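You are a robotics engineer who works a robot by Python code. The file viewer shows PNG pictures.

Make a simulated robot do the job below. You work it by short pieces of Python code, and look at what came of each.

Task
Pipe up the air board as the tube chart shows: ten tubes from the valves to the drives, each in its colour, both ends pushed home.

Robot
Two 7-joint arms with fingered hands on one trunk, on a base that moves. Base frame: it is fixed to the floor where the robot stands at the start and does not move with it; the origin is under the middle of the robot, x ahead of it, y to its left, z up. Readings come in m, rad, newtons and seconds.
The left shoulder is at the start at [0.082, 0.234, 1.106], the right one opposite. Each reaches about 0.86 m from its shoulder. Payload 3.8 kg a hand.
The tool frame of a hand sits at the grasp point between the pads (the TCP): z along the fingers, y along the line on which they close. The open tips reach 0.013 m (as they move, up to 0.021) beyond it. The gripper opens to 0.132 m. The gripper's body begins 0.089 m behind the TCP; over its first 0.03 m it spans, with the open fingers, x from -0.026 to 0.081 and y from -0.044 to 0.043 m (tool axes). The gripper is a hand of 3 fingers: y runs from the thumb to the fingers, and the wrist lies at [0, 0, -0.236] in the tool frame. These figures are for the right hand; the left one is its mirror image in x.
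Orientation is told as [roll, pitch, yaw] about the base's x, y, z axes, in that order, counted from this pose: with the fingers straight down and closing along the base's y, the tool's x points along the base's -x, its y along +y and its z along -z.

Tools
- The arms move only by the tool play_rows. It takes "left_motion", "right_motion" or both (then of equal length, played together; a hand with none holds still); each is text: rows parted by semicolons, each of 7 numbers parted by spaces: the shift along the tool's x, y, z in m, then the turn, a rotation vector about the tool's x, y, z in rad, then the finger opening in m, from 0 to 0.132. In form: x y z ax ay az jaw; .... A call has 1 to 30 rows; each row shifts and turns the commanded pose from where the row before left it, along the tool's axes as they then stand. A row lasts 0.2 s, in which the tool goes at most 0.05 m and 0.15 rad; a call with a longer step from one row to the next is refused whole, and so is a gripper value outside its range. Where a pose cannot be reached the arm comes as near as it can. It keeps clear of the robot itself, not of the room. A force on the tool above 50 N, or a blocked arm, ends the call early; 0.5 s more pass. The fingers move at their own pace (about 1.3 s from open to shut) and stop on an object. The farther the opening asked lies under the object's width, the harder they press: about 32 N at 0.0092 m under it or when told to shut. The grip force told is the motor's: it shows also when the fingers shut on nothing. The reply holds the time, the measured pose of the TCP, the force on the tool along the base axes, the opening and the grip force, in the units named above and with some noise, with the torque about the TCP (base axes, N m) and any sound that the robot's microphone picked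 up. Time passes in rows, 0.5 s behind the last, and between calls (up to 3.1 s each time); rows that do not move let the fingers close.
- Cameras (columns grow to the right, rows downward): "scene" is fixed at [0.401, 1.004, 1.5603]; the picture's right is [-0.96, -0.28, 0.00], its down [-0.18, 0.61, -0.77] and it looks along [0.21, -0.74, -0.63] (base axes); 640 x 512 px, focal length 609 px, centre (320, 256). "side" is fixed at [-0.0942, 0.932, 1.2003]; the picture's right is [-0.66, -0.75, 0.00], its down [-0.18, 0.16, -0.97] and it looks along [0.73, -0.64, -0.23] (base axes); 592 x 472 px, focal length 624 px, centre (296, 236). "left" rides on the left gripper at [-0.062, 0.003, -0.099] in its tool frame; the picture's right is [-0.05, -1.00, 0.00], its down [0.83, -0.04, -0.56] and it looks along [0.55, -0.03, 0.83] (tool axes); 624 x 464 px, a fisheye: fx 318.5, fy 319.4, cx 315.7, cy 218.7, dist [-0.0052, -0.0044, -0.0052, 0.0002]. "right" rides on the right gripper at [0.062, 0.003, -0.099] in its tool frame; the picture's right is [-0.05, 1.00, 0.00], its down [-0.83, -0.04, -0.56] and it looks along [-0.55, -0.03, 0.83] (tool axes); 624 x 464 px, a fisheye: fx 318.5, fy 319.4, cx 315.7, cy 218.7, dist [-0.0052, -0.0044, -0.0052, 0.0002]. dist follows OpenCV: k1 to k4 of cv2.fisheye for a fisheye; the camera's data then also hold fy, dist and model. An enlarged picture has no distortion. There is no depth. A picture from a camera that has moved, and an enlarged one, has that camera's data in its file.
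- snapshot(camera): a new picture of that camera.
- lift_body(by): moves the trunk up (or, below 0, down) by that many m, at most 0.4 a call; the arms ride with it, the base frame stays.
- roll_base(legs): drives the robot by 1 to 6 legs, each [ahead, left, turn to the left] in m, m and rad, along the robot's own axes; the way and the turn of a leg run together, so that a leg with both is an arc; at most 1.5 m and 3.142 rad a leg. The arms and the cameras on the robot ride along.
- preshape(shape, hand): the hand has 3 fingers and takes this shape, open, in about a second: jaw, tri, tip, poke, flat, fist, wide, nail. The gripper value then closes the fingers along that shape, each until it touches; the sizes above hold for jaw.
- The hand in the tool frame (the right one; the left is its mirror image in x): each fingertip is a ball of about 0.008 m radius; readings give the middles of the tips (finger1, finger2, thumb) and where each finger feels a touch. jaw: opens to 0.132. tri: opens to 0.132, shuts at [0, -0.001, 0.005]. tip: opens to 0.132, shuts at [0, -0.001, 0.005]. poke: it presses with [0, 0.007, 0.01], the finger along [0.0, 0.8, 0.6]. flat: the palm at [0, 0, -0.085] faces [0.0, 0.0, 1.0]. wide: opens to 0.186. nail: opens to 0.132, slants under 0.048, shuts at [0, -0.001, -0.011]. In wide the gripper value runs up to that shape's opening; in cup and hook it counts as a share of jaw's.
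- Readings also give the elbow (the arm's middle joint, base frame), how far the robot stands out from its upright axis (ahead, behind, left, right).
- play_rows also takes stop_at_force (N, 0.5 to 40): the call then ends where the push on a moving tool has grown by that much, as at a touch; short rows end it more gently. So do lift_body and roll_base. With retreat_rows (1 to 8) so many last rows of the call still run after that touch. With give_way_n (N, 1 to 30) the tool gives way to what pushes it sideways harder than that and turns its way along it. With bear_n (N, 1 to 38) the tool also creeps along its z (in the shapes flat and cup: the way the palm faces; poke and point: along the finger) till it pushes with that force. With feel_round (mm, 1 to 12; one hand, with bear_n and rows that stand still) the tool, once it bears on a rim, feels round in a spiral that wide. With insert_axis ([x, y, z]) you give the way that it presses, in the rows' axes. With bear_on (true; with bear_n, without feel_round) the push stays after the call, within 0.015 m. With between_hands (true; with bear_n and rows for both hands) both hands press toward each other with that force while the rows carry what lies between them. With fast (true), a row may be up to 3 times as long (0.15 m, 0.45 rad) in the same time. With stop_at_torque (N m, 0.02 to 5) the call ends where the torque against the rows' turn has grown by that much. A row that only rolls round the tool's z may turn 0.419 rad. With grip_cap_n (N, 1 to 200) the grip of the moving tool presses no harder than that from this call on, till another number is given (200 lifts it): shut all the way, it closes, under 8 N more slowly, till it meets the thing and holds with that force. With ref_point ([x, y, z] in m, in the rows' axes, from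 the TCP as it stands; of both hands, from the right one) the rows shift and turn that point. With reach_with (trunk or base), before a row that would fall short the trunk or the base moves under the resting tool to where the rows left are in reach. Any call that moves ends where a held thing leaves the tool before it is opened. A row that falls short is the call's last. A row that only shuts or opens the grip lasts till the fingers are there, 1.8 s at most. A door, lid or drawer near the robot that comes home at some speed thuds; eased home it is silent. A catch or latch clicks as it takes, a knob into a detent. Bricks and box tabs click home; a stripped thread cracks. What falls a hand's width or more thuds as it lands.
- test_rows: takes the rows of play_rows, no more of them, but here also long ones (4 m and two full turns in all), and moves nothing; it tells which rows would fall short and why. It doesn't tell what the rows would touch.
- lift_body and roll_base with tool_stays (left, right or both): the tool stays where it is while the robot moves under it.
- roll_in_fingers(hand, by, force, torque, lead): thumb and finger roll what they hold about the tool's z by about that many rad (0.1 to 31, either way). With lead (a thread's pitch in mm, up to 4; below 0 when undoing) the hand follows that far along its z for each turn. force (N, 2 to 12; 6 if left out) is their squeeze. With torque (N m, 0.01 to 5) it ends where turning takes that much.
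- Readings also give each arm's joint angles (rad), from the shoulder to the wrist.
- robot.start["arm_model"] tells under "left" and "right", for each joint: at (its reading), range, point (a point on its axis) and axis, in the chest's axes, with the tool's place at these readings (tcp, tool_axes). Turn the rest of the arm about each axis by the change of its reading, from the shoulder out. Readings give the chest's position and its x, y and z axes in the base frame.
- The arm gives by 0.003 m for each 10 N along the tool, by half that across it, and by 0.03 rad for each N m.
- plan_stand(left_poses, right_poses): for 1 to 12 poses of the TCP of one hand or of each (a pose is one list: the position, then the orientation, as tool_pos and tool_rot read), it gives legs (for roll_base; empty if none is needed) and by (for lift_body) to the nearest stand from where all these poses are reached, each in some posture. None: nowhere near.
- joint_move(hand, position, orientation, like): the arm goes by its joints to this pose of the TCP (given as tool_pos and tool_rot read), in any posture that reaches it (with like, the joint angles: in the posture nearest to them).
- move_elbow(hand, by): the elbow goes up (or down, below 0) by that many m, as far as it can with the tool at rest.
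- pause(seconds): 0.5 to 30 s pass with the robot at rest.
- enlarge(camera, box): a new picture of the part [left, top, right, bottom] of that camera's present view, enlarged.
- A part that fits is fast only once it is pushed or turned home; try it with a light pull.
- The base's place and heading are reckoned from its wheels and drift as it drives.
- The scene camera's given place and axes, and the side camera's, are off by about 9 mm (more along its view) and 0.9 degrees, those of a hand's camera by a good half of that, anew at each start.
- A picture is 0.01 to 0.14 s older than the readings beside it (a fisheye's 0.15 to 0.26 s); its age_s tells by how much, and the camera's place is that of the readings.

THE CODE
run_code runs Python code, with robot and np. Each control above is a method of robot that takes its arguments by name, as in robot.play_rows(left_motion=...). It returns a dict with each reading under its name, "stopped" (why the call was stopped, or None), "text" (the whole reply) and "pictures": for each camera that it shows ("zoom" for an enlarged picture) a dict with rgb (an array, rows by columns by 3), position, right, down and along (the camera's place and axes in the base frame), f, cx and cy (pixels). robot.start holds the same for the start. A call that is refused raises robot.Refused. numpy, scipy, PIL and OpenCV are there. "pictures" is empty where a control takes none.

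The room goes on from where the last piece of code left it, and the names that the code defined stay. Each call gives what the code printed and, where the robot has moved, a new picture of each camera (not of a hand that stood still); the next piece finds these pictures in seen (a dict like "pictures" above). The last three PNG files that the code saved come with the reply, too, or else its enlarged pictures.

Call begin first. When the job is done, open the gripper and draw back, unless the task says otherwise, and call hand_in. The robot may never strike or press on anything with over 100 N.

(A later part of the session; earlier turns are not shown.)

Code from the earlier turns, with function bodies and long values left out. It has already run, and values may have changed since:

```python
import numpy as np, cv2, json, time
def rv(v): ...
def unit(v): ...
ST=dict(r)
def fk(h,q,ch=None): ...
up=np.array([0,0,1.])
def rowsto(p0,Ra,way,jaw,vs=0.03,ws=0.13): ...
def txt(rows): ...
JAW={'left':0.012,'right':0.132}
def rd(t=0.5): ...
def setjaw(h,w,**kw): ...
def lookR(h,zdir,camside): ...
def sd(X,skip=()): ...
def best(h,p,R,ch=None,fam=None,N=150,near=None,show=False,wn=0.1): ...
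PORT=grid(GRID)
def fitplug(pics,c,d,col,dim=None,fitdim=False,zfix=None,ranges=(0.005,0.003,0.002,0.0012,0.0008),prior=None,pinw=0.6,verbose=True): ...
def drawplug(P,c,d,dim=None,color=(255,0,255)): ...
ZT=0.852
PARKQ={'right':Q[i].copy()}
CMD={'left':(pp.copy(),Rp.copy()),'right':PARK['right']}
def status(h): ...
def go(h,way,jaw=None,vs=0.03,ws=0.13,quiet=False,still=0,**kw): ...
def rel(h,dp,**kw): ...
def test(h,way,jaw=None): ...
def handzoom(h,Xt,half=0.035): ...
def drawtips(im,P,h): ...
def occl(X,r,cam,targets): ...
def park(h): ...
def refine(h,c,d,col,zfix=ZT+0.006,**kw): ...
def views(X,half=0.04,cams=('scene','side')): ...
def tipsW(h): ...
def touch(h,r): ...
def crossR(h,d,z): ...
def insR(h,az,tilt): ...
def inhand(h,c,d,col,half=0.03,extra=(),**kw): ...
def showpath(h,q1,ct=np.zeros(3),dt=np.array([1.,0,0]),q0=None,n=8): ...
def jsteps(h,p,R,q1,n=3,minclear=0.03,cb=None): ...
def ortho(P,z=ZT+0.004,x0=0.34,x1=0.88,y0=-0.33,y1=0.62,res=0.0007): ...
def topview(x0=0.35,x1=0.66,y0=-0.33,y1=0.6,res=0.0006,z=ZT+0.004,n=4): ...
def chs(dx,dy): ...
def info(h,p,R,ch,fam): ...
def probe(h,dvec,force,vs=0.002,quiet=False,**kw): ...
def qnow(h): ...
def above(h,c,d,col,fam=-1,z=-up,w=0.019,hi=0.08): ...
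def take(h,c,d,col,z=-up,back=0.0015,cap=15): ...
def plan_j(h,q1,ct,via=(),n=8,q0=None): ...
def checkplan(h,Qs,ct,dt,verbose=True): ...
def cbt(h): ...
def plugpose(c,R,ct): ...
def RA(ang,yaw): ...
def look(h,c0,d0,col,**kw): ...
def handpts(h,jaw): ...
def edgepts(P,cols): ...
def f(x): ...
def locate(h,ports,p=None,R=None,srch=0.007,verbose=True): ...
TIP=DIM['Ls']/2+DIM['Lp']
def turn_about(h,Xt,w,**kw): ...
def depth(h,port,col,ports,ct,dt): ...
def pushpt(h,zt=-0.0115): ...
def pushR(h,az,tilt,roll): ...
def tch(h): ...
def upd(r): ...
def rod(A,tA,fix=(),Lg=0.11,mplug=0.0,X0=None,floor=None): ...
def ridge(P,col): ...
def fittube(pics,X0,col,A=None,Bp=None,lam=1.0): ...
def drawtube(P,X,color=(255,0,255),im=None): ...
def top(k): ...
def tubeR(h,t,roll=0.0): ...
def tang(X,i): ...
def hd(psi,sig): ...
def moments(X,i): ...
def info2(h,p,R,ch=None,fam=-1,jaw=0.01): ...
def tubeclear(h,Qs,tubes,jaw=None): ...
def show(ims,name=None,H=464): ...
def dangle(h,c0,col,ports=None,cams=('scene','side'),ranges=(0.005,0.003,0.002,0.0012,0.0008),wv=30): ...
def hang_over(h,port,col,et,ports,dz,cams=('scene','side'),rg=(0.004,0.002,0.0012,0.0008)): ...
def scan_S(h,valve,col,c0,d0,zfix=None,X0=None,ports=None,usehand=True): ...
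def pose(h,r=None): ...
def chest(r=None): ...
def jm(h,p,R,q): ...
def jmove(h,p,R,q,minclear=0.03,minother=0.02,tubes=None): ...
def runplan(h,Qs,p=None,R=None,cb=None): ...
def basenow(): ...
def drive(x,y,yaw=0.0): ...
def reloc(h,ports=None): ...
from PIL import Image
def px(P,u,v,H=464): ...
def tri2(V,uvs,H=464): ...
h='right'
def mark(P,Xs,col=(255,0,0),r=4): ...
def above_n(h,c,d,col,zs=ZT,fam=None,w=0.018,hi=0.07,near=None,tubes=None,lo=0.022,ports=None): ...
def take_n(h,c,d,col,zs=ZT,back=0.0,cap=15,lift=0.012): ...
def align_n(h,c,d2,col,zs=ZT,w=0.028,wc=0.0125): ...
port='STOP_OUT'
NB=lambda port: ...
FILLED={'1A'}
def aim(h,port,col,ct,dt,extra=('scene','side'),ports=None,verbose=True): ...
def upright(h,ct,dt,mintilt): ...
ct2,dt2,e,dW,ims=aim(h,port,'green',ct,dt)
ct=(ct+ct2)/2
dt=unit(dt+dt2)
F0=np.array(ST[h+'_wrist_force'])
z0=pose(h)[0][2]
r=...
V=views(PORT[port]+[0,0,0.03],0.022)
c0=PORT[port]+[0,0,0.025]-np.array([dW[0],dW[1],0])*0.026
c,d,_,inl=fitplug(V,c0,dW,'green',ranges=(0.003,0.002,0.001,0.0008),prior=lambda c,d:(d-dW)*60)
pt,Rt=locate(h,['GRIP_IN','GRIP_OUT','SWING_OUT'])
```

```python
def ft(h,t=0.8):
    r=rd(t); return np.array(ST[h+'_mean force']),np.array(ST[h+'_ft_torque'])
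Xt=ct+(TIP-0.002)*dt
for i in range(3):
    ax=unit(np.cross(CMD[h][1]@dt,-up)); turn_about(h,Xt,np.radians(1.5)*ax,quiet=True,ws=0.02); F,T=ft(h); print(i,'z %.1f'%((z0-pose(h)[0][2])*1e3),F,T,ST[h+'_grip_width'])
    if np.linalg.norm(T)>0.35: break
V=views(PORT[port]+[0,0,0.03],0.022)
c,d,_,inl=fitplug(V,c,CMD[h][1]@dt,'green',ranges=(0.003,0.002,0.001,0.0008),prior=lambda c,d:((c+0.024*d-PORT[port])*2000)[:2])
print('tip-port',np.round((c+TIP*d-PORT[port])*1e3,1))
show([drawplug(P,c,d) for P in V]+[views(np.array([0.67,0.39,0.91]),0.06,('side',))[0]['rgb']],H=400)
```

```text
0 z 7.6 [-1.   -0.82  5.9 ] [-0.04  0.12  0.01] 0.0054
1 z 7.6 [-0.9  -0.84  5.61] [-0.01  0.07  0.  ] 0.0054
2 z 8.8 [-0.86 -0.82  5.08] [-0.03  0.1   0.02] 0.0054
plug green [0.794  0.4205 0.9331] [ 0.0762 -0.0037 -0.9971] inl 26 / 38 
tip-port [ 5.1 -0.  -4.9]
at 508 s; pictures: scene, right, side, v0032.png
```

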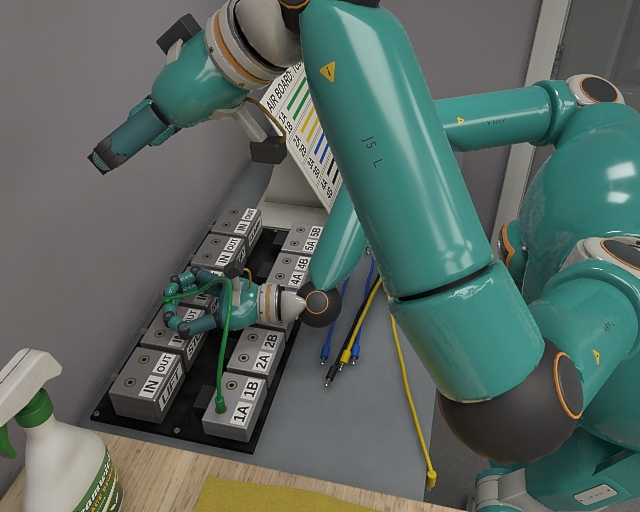

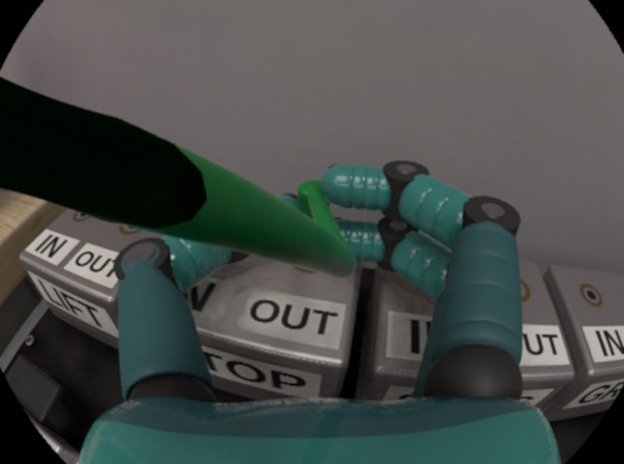

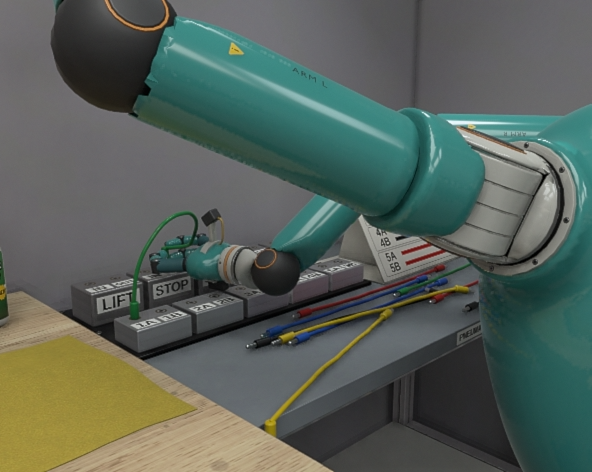

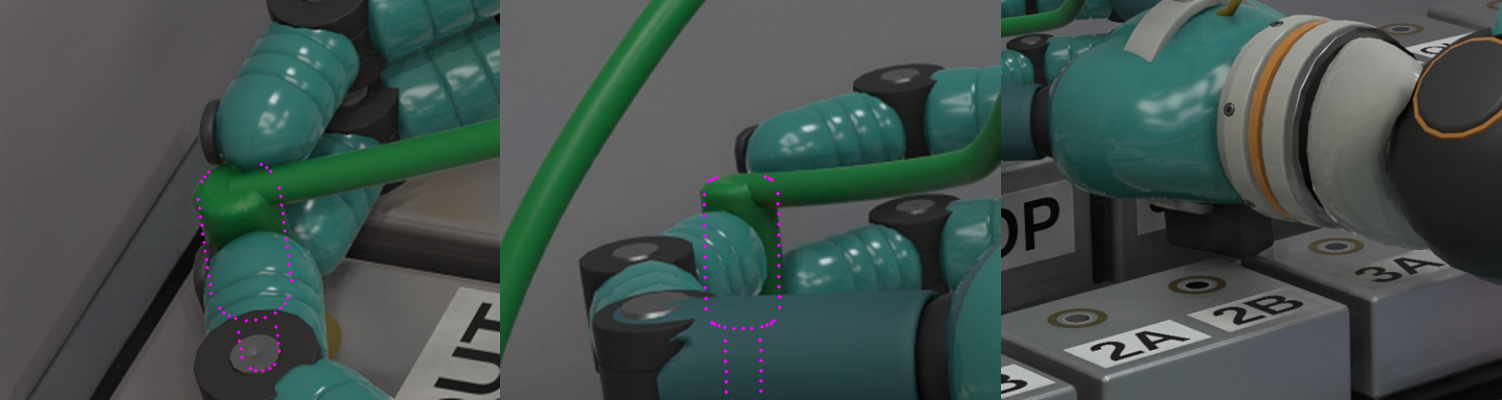

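```python
def topz(port,col,dep0,cams=('scene','side'),d0=-up):
    V=views(PORT[port]+[0,0,0.028-dep0],0.025,cams)
    c,d,_,inl=fitplug(V,PORT[port]+[0,0,TIP-dep0],d0,col,ranges=(0.003,0.002,0.001,0.0008),prior=lambda c,d:np.r_[((c+(TIP-0.003)*d-PORT[port])*6000)[:2],d[:2]*30],verbose=False)
    print(port,'depth %.1f'%((PORT[port][2]-(c+TIP*d)[2])*1e3),'lean',np.round(np.degrees(-d[:2]),1),'inl',inl); return c,d,[drawplug(P,c,d) for P in V]
rel(h,-0.001*unit(CMD[h][1][:,2]*[1,1,0]),quiet=True)
for i in range(4):
    rel(h,[0,0,-0.0012],quiet=True,vs=0.001); F,T=ft(h); print(i,'z %.1f'%((z0-pose(h)[0][2])*1e3),F,T,ST[h+'_grip_width'])
    if np.linalg.norm(T)>0.35 or F[2]>8.5: break
c,d,ims=topz(port,'green',0.006); show(ims,H=400)
```

```text
0 z 9.5 [-0.92 -0.23  4.46] [-0.01  0.06  0.  ] 0.0054
1 z 11.2 [-0.88 -0.73  4.19] [-0.03  0.06 -0.01] 0.0054
2 z 10.8 [-1.66 -1.28  5.88] [0.   0.04 0.02] 0.0054
right at [0.7981 0.4226 0.9308] cmd-meas [ 0.5 -0.2 -3.7] 0.1deg F [-2.8, -0.7, 6.3] w 0.0054 g 15.1 q [ 2.23 -0.04 -2.14  1.1  -2.82  1.2   0.65]
3 z 10.9 [-2.33 -1.38  6.91] [-0.08  0.07  0.  ] 0.0054
STOP_OUT depth 8.0 lean [3. 1.] inl 31
at 515 s; pictures: scene, right, side, v0033.png
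```

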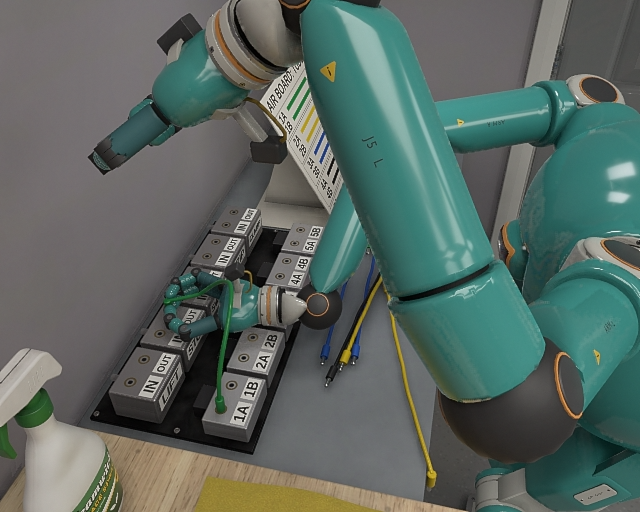

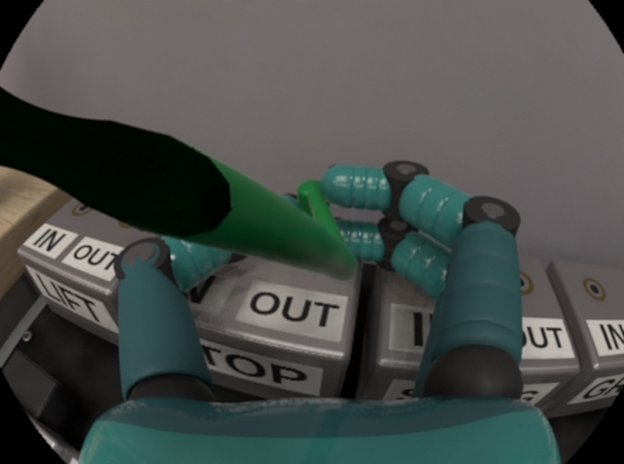

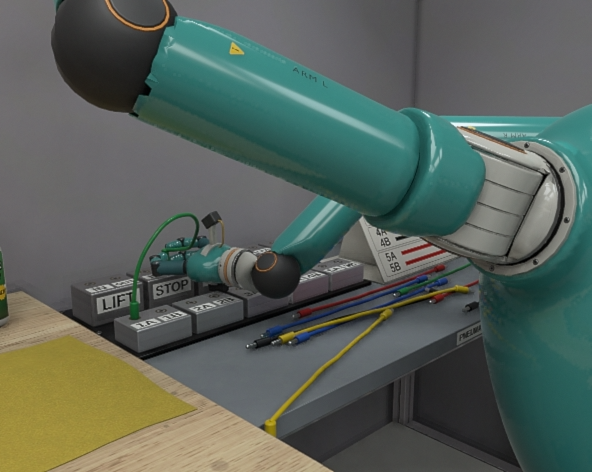

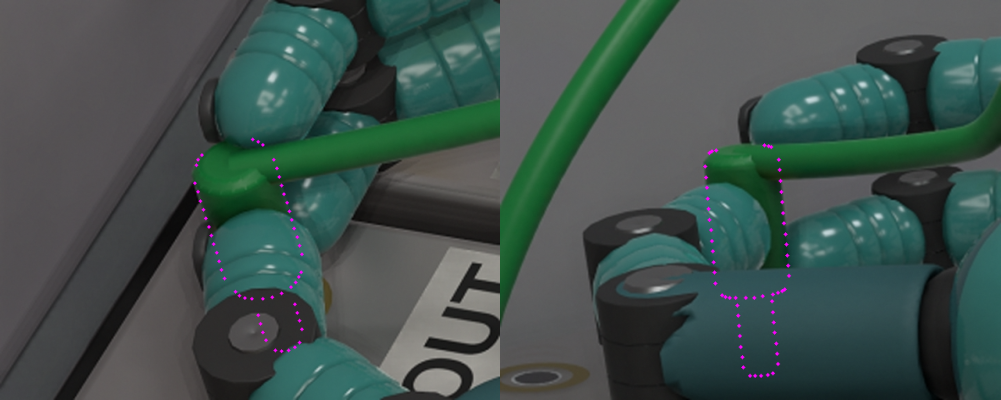

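```python
rel(h,[0,0,0.0045],quiet=True,vs=0.002); print(ft(h))
setjaw(h,0.018,grip_cap_n=200); 
p,R=CMD[h]; R2=insR(h,20,12)
go(h,[(p+[0,0,0.004]-0.012*R[:,2],rv(np.radians(3)*unit(np.cross(up,R[:,2])))@R),(p+[0,-0.0,0.012]-0.04*R2[:,2],R2)],vs=0.008,ws=0.05); rd()
c,d,ims=topz(port,'green',0.008); show(ims,H=400)
```

```text
(array([-1.2 , -2.1 ,  0.33]), array([-0.04, -0.01,  0.02]))
right at [0.7619 0.4108 0.9506] cmd-meas [-0.1 -1.7  1.3] 0.1deg F [0.0, 0.5, 0.5] w 0.0175 g 0.1 q [ 2.36  0.18 -2.03  1.46 -2.75  1.13  0.68]
STOP_OUT depth 7.8 lean [1.9 0.9] inl 78
at 520 s; pictures: scene, right, side, v0034.png
```

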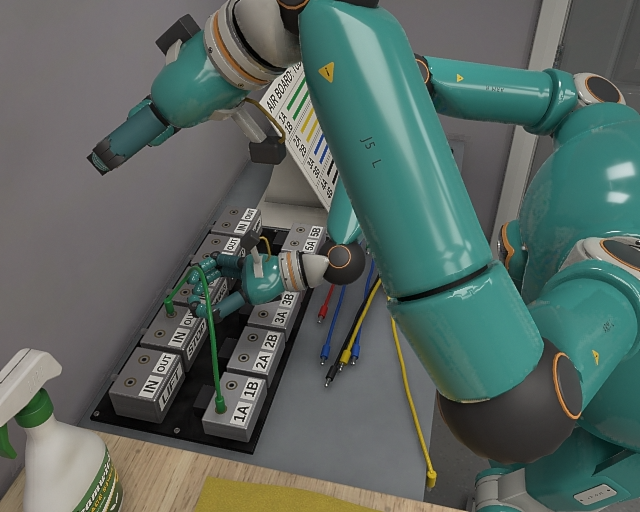

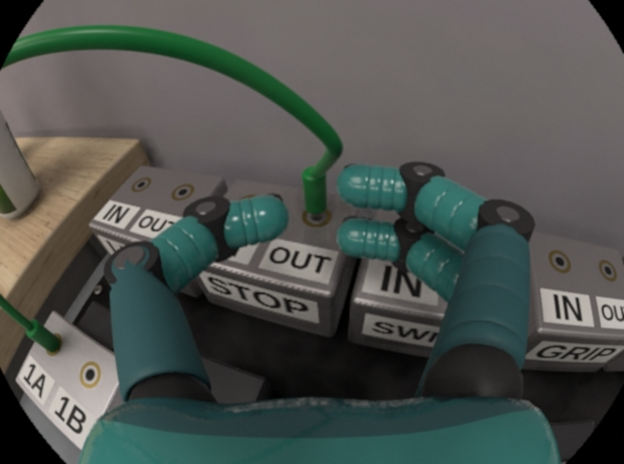

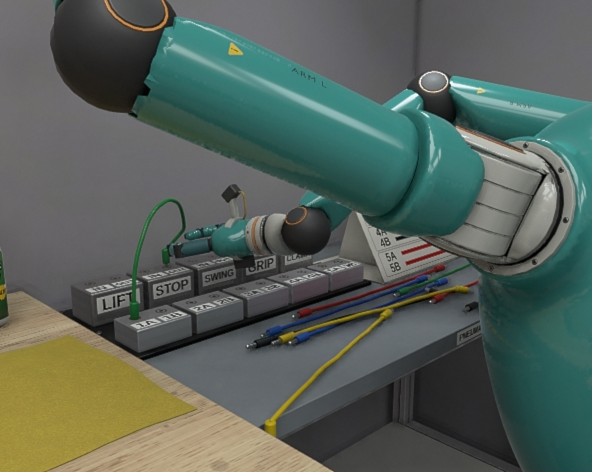

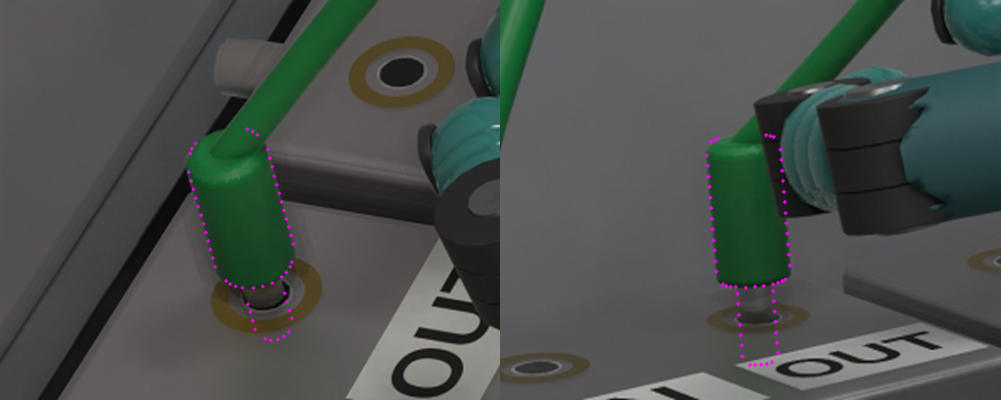

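```python
def vpt(h): return np.array([0.006 if h=='left' else -0.006,-0.0005,-0.0115])
Rp=pushR(h,28,25,33); ptop=c-0.01185*d; pp=ptop+[0,0,0.011]-Rp@vpt(h)
H=handpts(h,0.0); X=pp-[0,0,0.012]+H[:,:3]@Rp.T; dd,w_=sd(X); print(np.round(dd-H[:,3],3))
way=[(pp-0.04*unit(Rp[:,2]*[1,1,0]),Rp),(pp,Rp)]
print(test(h,way))
```

```text
[0.106 0.093 0.083 0.076 0.06  0.054 0.105 0.126 0.106 0.061 0.037 0.045 0.058 0.076 0.019 0.032 0.05  0.057 0.02  0.007 0.012 0.035]
every row is in reach
at 520 s; pictures: scene, side
```

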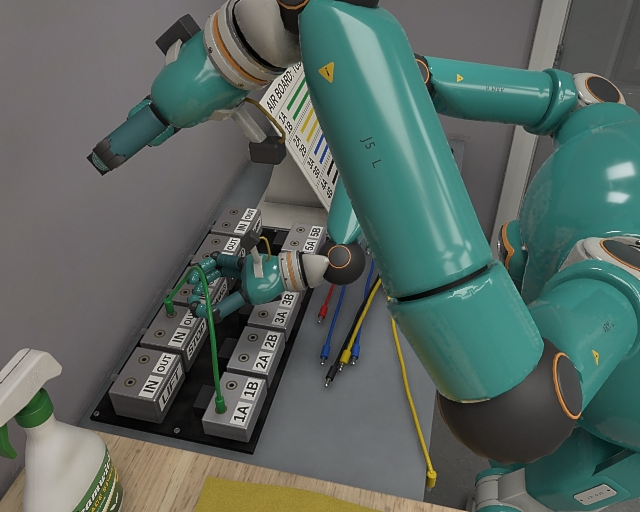

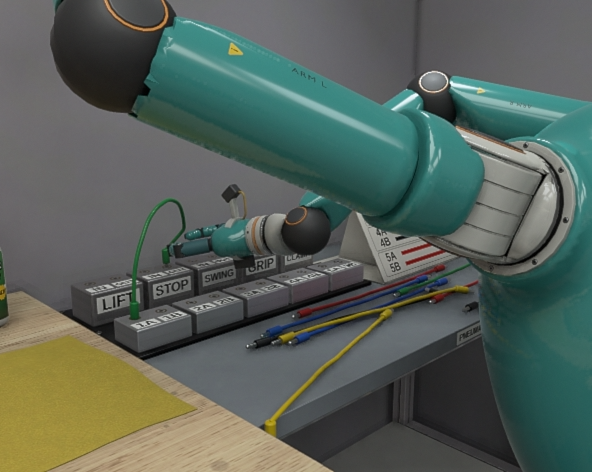

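```python
go(h,way[:1],vs=0.012,ws=0.08,quiet=True); rd()
pt,Rt=locate(h,['STOP_IN','LIFT_OUT','LIFT_IN','SWING_IN','SWING_OUT','GRIP_IN','1B']); off=pt-CMD[h][0]; print(off)
go(h,(pp-off,Rp),vs=0.008,quiet=True); rd()
pt,Rt=locate(h,['STOP_IN','LIFT_OUT','LIFT_IN','SWING_IN','SWING_OUT','GRIP_IN','1B']); print('vpt-top',(pt+Rt@vpt(h)-ptop)*1e3)
V=views(ptop,0.04); show([handzoom(h,vpt(h),0.04)['rgb']]+[v['rgb'] for v in V],H=400); status(h)
```

```text
locate [('STOP_IN', 0.93), ('LIFT_OUT', 0.92), ('LIFT_IN', 0.93), ('SWING_IN', 0.91), ('SWING_OUT', 0.93)] dp [1.7 0.5 1.4] dr [ 0.11 -0.02 -0.11] res 0.09
[0.0021 0.0015 0.0002]
locate [('LIFT_OUT', 0.94), ('LIFT_IN', 0.94), ('SWING_IN', 0.94), ('SWING_OUT', 0.95)] dp [1.3 0.5 0.6] dr [ 0.02 -0.01 -0.18] res 0.04
vpt-top [-0.2347  0.8065 11.196 ]
right at [0.8005 0.4297 0.9527] cmd-meas [-0.6 -1.8  0.2] 0.1deg F [0.4, 0.0, -0.4] w 0.0176 g 0.1 q [ 2.5   0.14 -2.21  1.24 -2.44  0.58 -0.03]
at 524 s; pictures: scene, right, side, v0035.png
```

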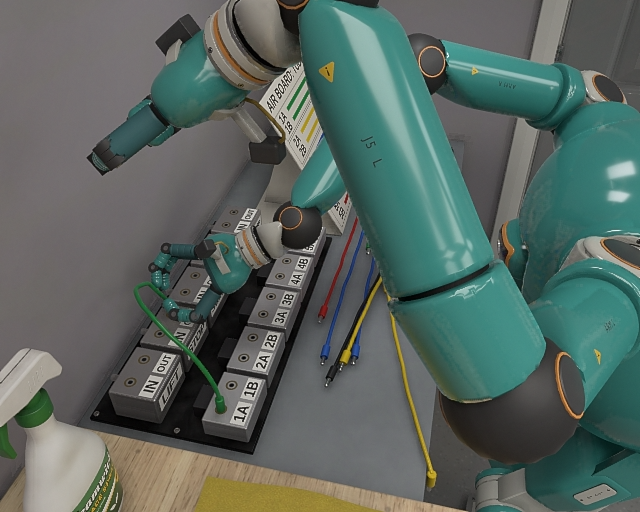

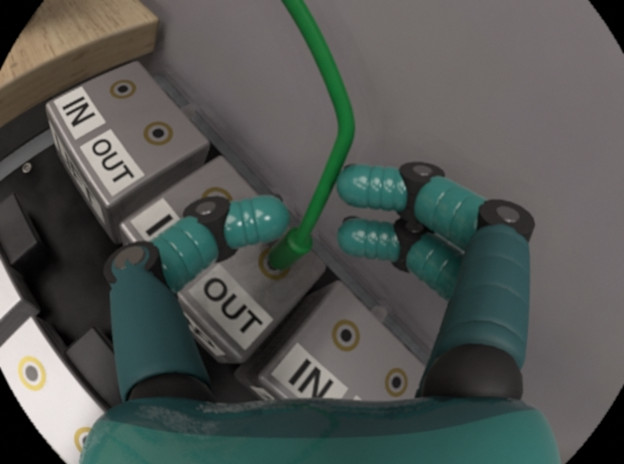

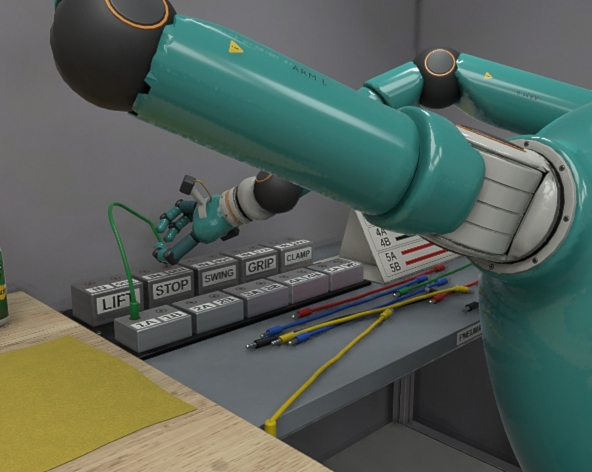

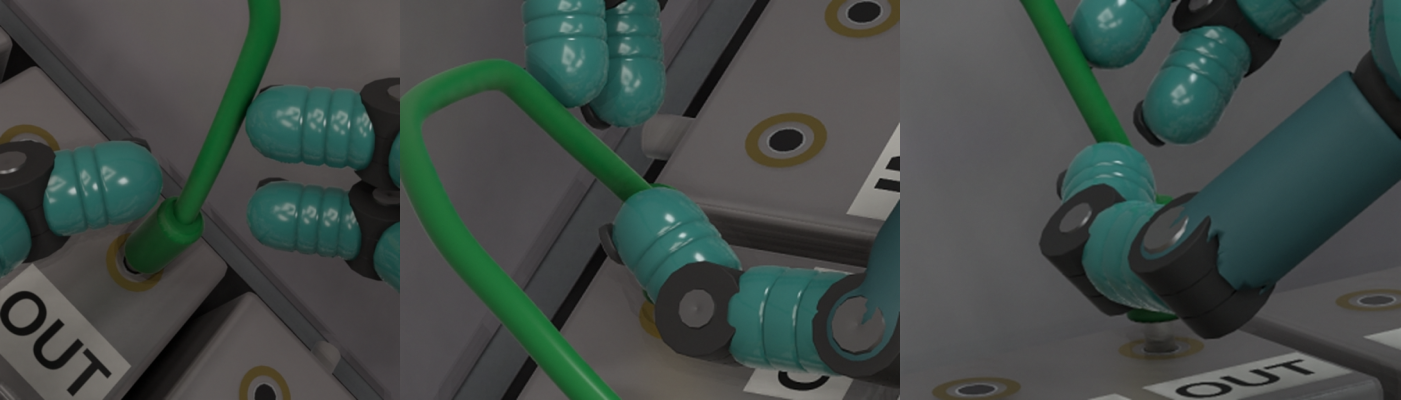

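```python
def pushdown(h,maxtravel=0.03,fmax=20,step=0.0025):
    z0=pose(h)[0][2]; F0,T0=ft(h); snapped=False; log=[]
    for i in range(int(maxtravel/step)):
        p,R=CMD[h]; rows=rowsto(p,R,[(p-[0,0,step],R)],JAW[h],0.002)
        r=upd(robot.play_rows(**{h+'_motion':txt(rows+[[0,0,0,0,0,0,JAW[h]]]*2)})); CMD[h]=(p-[0,0,step],R)
        F=np.array(ST[h+'_mean force'])-F0; hd_=[l for l in r['text'].split('\n') if 'heard' in l]
        log.append('%.1fmm F%s w%.1f %s'%((z0-pose(h)[0][2])*1e3,np.round(F,1).tolist(),ST[h+'_grip_width']*1e3,hd_ or ''))
        if any('snap' in l for l in hd_): snapped=True; break
        if r['stopped'] or F[2]>fmax or np.linalg.norm(F[:2])>8: break
    print('\n'.join(log)); return snapped
rel(h,[0.0002,-0.0008,0],quiet=True)
setjaw(h,0.0,grip_cap_n=14); rd(); print(ST[h+'_grip_width'],ST[h+'_grasp_force'],ST[h+'_fingertips'])
im0=handzoom(h,vpt(h),0.03)['rgb']
sn=pushdown(h)
V=views(ptop,0.04); show([im0,handzoom(h,vpt(h),0.03)['rgb']]+[v['rgb'] for v in V],H=400)
```

```text
0.0 6.7 [[0.0122, 0.0074, -0.0095], [-0.0114, 0.004, -0.011], [-0.0005, -0.0109, -0.0109]]
1.9mm F[0.7, 0.2, 2.5] w0.0 
1.7mm F[-0.4, 0.1, 5.2] w0.0 
4.0mm F[0.7, -0.2, 5.2] w0.0 
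5.8mm F[0.8, 0.3, 7.1] w0.0 
6.7mm F[1.2, 0.1, 8.8] w0.0 
7.8mm F[1.1, 0.0, 11.3] w0.0 
12.5mm F[0.4, 0.0, 8.2] w0.0 ['heard: snap']
at 534 s; pictures: scene, right, side, v0036.png
```

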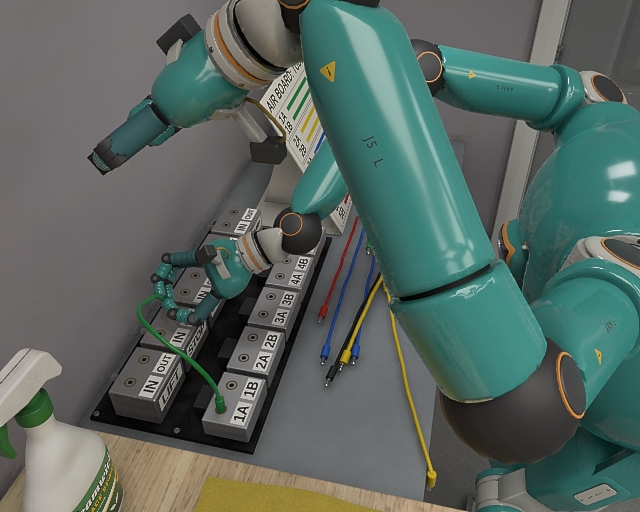

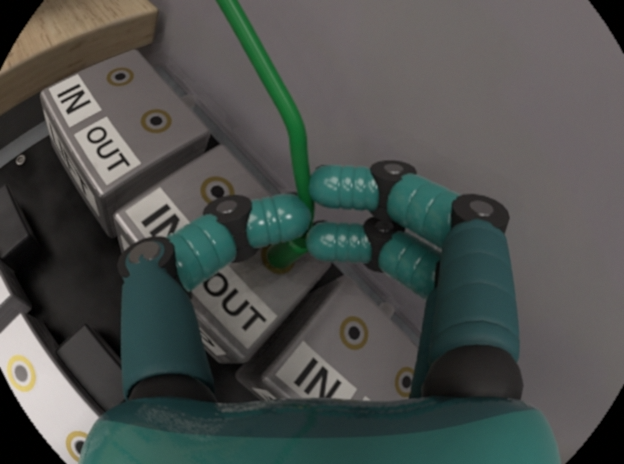

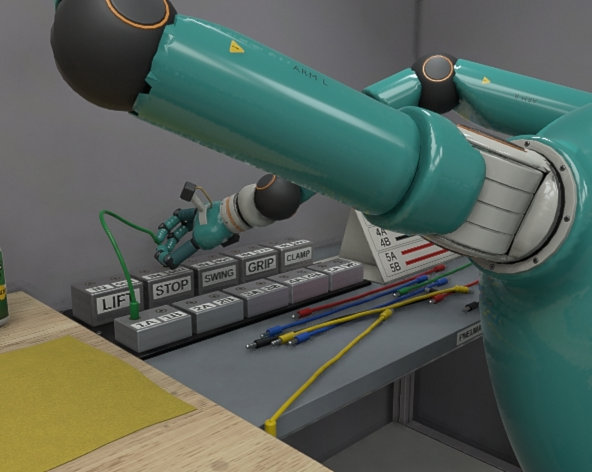

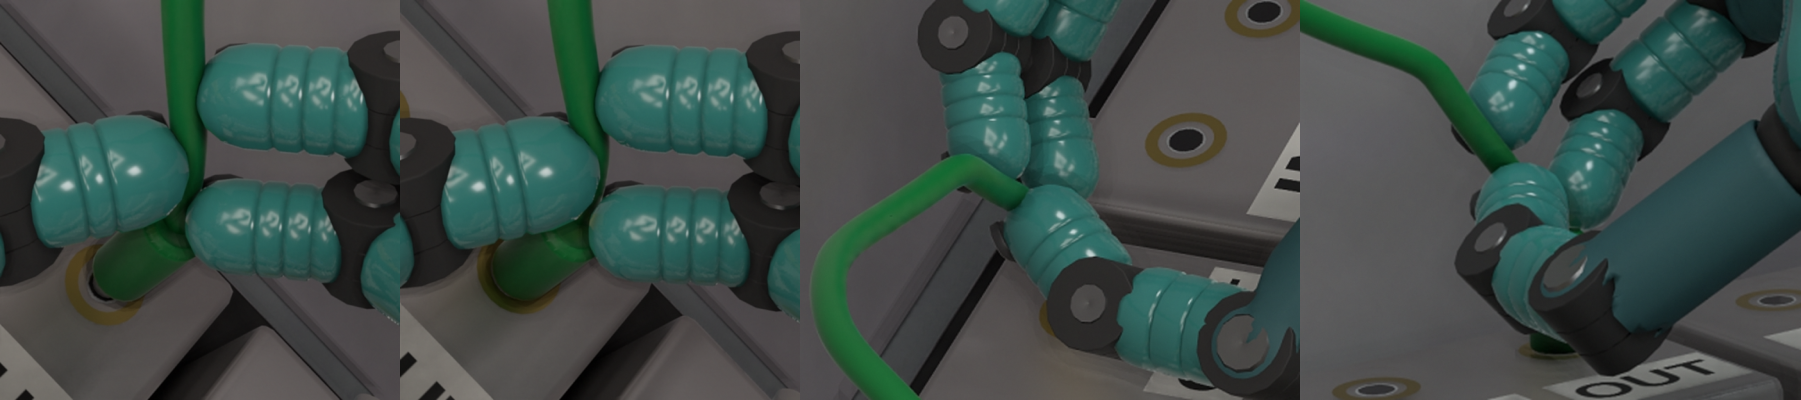

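```python
def finish(h,back=0.06,rise=0.02):
    F,T=ft(h)
    if F[2]<13: rel(h,[0,0,-(14-F[2])/2000],quiet=True,vs=0.002); F,T=ft(h); print('home push',F)
    rel(h,[0,0,F[2]/1900+0.001],quiet=True,vs=0.004); setjaw(h,0.02,grip_cap_n=200); rel(h,[0,0,0.002],quiet=True)
    p,R=CMD[h]; go(h,[(p-0.02*R[:,2],R),(p-back*R[:,2]+[0,0,rise],R)],vs=0.015,quiet=True); rd()
finish(h); FILLED.add('STOP_OUT')
c,d,ims=topz(port,'green',0.0143); show(ims,H=400)
```

```text
right at [0.8016 0.4291 0.9416] cmd-meas [-1.5 -2.  -8.8] 0.6deg F [-0.1, 0.3, 12.4] w 0.0 g 14.4 q [ 2.46  0.13 -2.21  1.23 -2.48  0.6  -0.01]
home push [ 0.6   0.05 12.64]
STOP_OUT depth 14.7 lean [-0.3 -0.2] inl 69
at 541 s; pictures: scene, right, side, v0037.png
```

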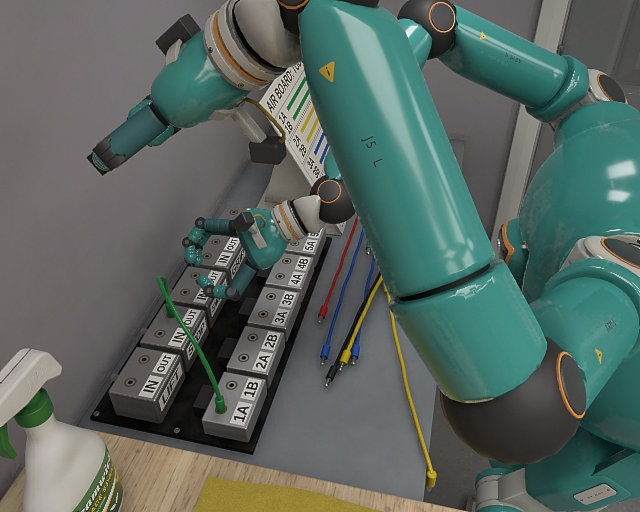

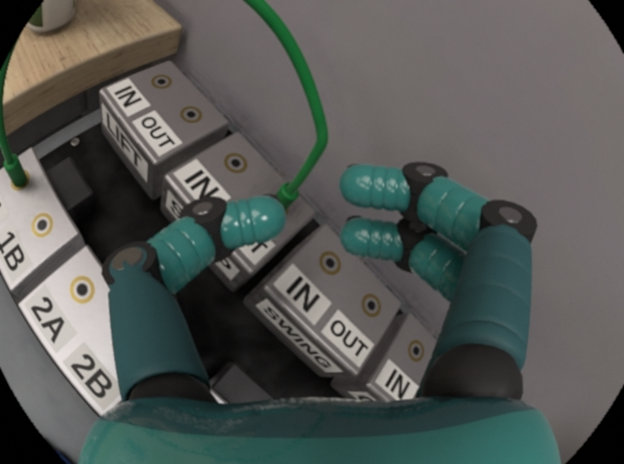

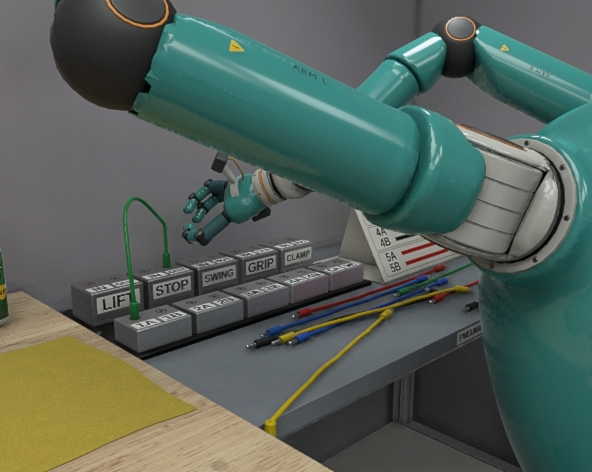

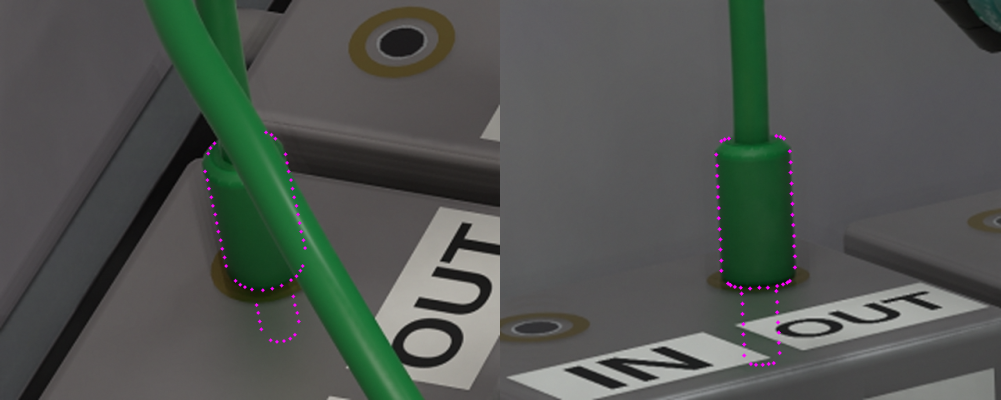

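```python
rel(h,[-0.06,-0.05,0.06],vs=0.03,quiet=True)
print(fk('right',PARKQ['right'])[0]); park('right'); rd()
tv=topview(0.35,0.66,-0.33,0.62,res=0.0005); Image.fromarray(tv).save('tv.png')
```

```text
[0.6475 0.017  1.0871]
jmove right 0.057 chart 0.194 stopped None [2.634, 1.3, -1.726, 2.279, 1.325, -1.504, -0.257] err [-0.4 -0.4 -0.2]
at 549 s; pictures: scene, right, side, tv.png
```

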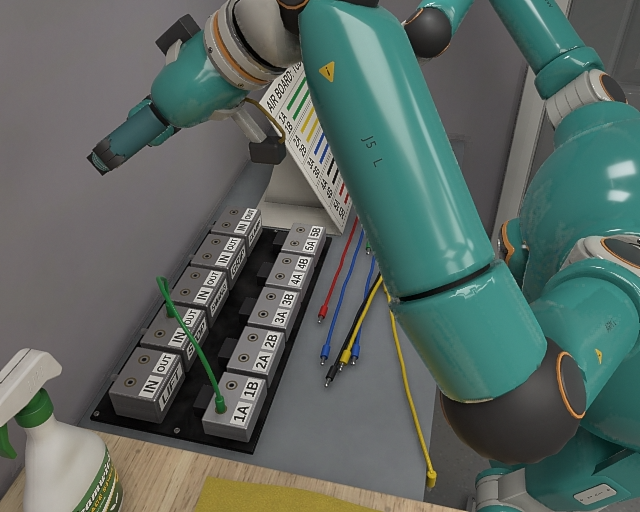

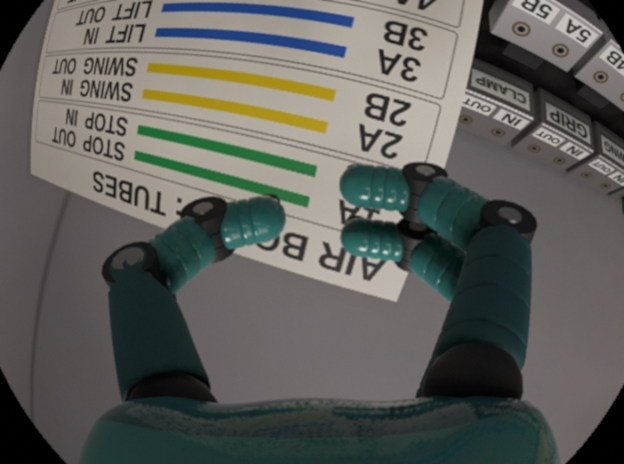

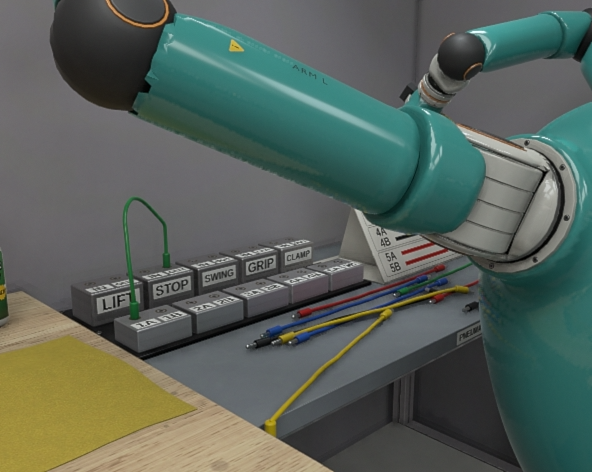

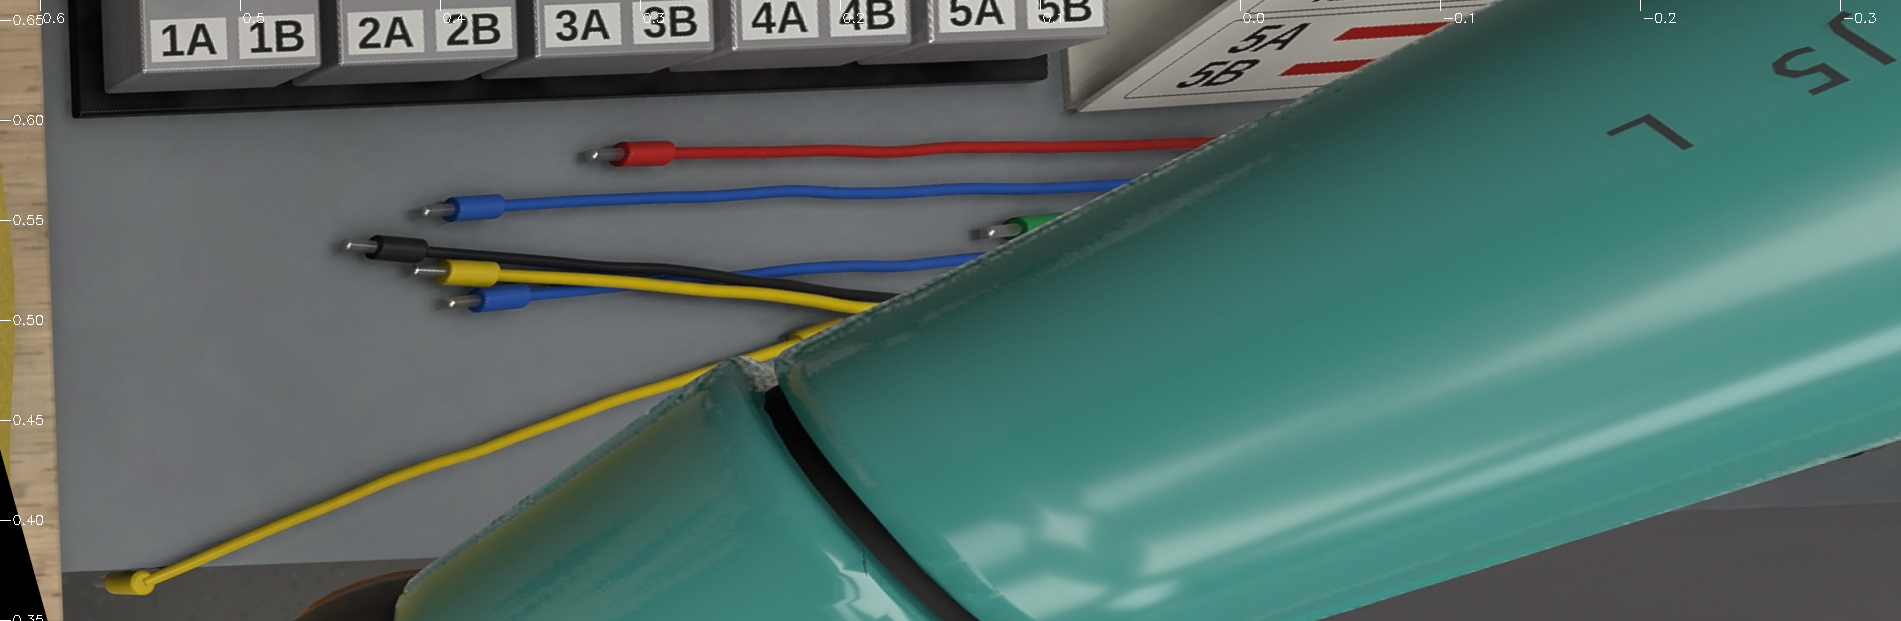

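```python
h='right'
V=views(PORT['1A']+[0.0,0,0.06],0.07)+views(np.array([0.73,0.48,1.0]),0.12,('side',))
show([v['rgb'] for v in V],H=500)
Rs=lookR(h,[0.45,0,-0.89],[0.89,0,0.45]); Rs=lookR(h,[0,0.55,-0.83],[0,0.83,0.55])
ps=np.array([0.5,0.06,1.0]); q=best(h,ps,Rs,show=True,near=qnow(h),wn=0.05)
setjaw(h,0.13); jmove(h,ps,Rs,q); rd()
```

```text
right [ 1.13  1.06 -0.03  2.29  1.89 -1.75  1.37] marg 0.22 clear 0.048 elbow [ 0.41 -0.27  0.99]
jmove right 0.048 wall2 0.379 stopped None [1.14, 1.129, -0.066, 2.292, 1.913, -1.676, 1.346] err [-0.  -0.2  0.6]
at 554 s; pictures: scene, right, side, v0038.png
```

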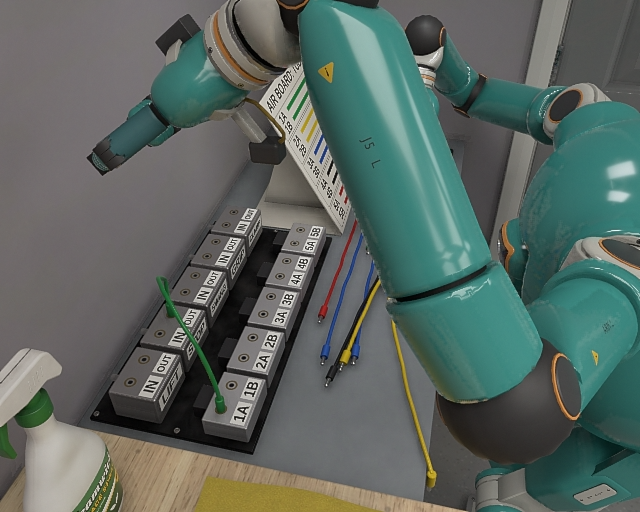

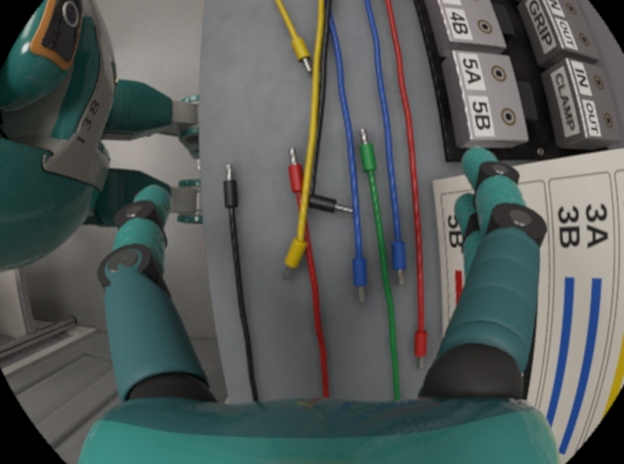

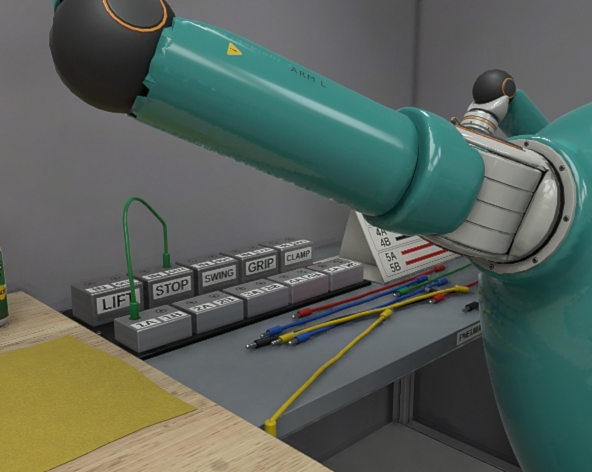

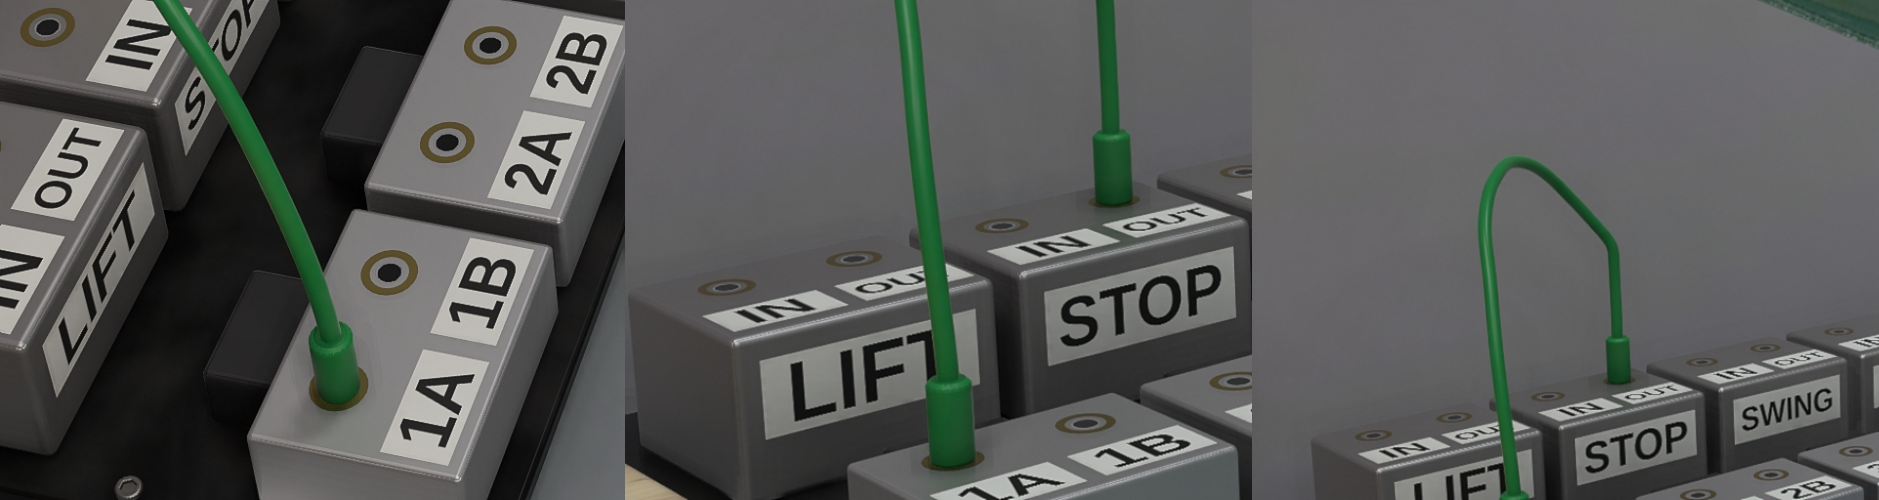

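```python
def shape(h,s,w=0.02):
    r=upd(robot.preshape(shape=s,hand=h)); JAW[h]=0.132; setjaw(h,w,grip_cap_n=200); CMD[h]=CMD[h]; return r
shape(h,'jaw',0.03); print(ST[h+'_fingertips'])
c=np.array([0.5555,0.3855,0.858]); d=unit([-0.04,1,0])
o=above(h,c,d,'blue',fam=-1,w=0.018)
if o: c,d,im=o; show([im])
```

```text
[[0.0123, 0.0218, 0.0053], [-0.0114, 0.0225, 0.0043], [-0.0002, -0.0247, 0.0044]]
right [ 2.39  0.21 -1.52  1.22  1.97 -1.44 -1.71] marg 0.56 clear 0.076 elbow [0.5  0.09 1.21]
jmove right 0.035 wall2 0.18 stopped None [2.361, 0.216, -1.461, 1.222, 1.923, -1.489, -1.693] err [ 0.  -0.6  0.2]
plug blue [0.5531 0.3852 0.858 ] [-0.0664  0.9972 -0.0339] inl 44 / 50 
shift [-2.3545 -0.3076 -0.021 ]
at 564 s; pictures: scene, right, side, v0039.png
```

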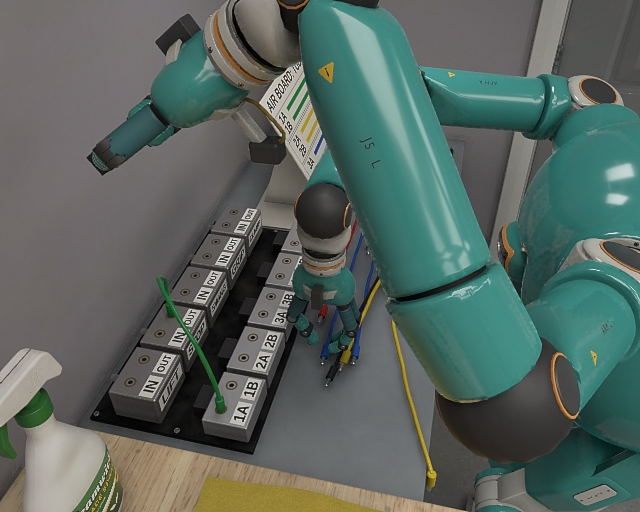

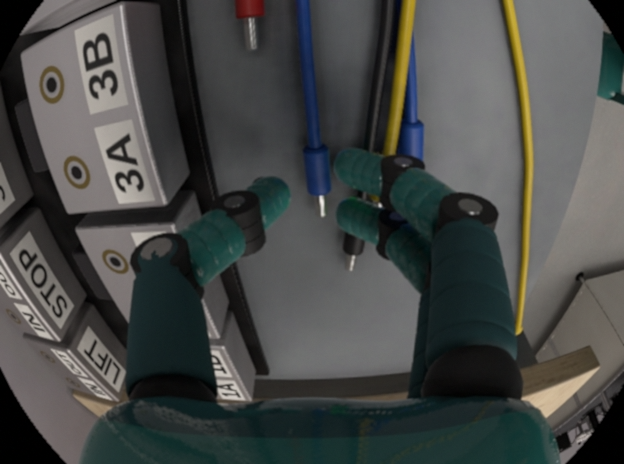

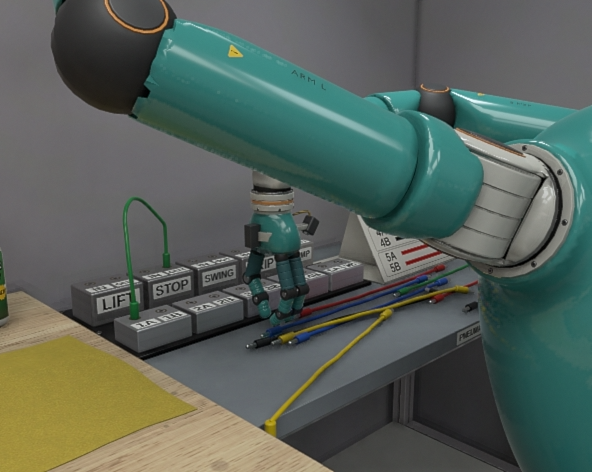

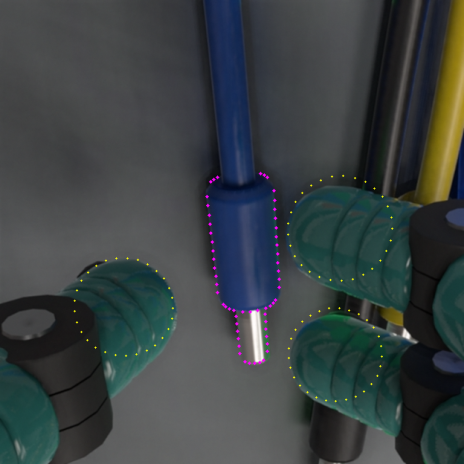

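```python
R=crossR(h,d,-up); p=np.array([c[0],c[1],ZT+0.0125])-R[:,1]*0.003
go(h,(p+[0,0,0.014],R),quiet=True,vs=0.01)
r,s=probe(h,[0,0,-0.018],2); print('tips z',np.round((tipsW(h)[:,2]-ZT)*1e3,1))
rel(h,[0,0,0.0015],quiet=True); rel(h,-R[:,1]*0.011,vs=0.003,quiet=True); rel(h,R[:,1]*0.003,vs=0.003,quiet=True); rel(h,[0,0,0.02],vs=0.01,quiet=True); rd()
c,d,im,inl=refine(h,c-R[:,1]*0.011,d,'blue'); d=unit([d[0],d[1],0]); show([im])
```

```text
probe 12.5 of 18.0 mm stopped F [-0.6, -0.4, 1.3] touch None []
tips z [11.2 10.6 11.7]
plug blue [0.5574 0.3851 0.858 ] [-0.0309  0.9952 -0.0928] inl 42 / 48 
shift [-6.6797 -0.8448  0.0099]
at 570 s; pictures: scene, right, side, v0040.png
```

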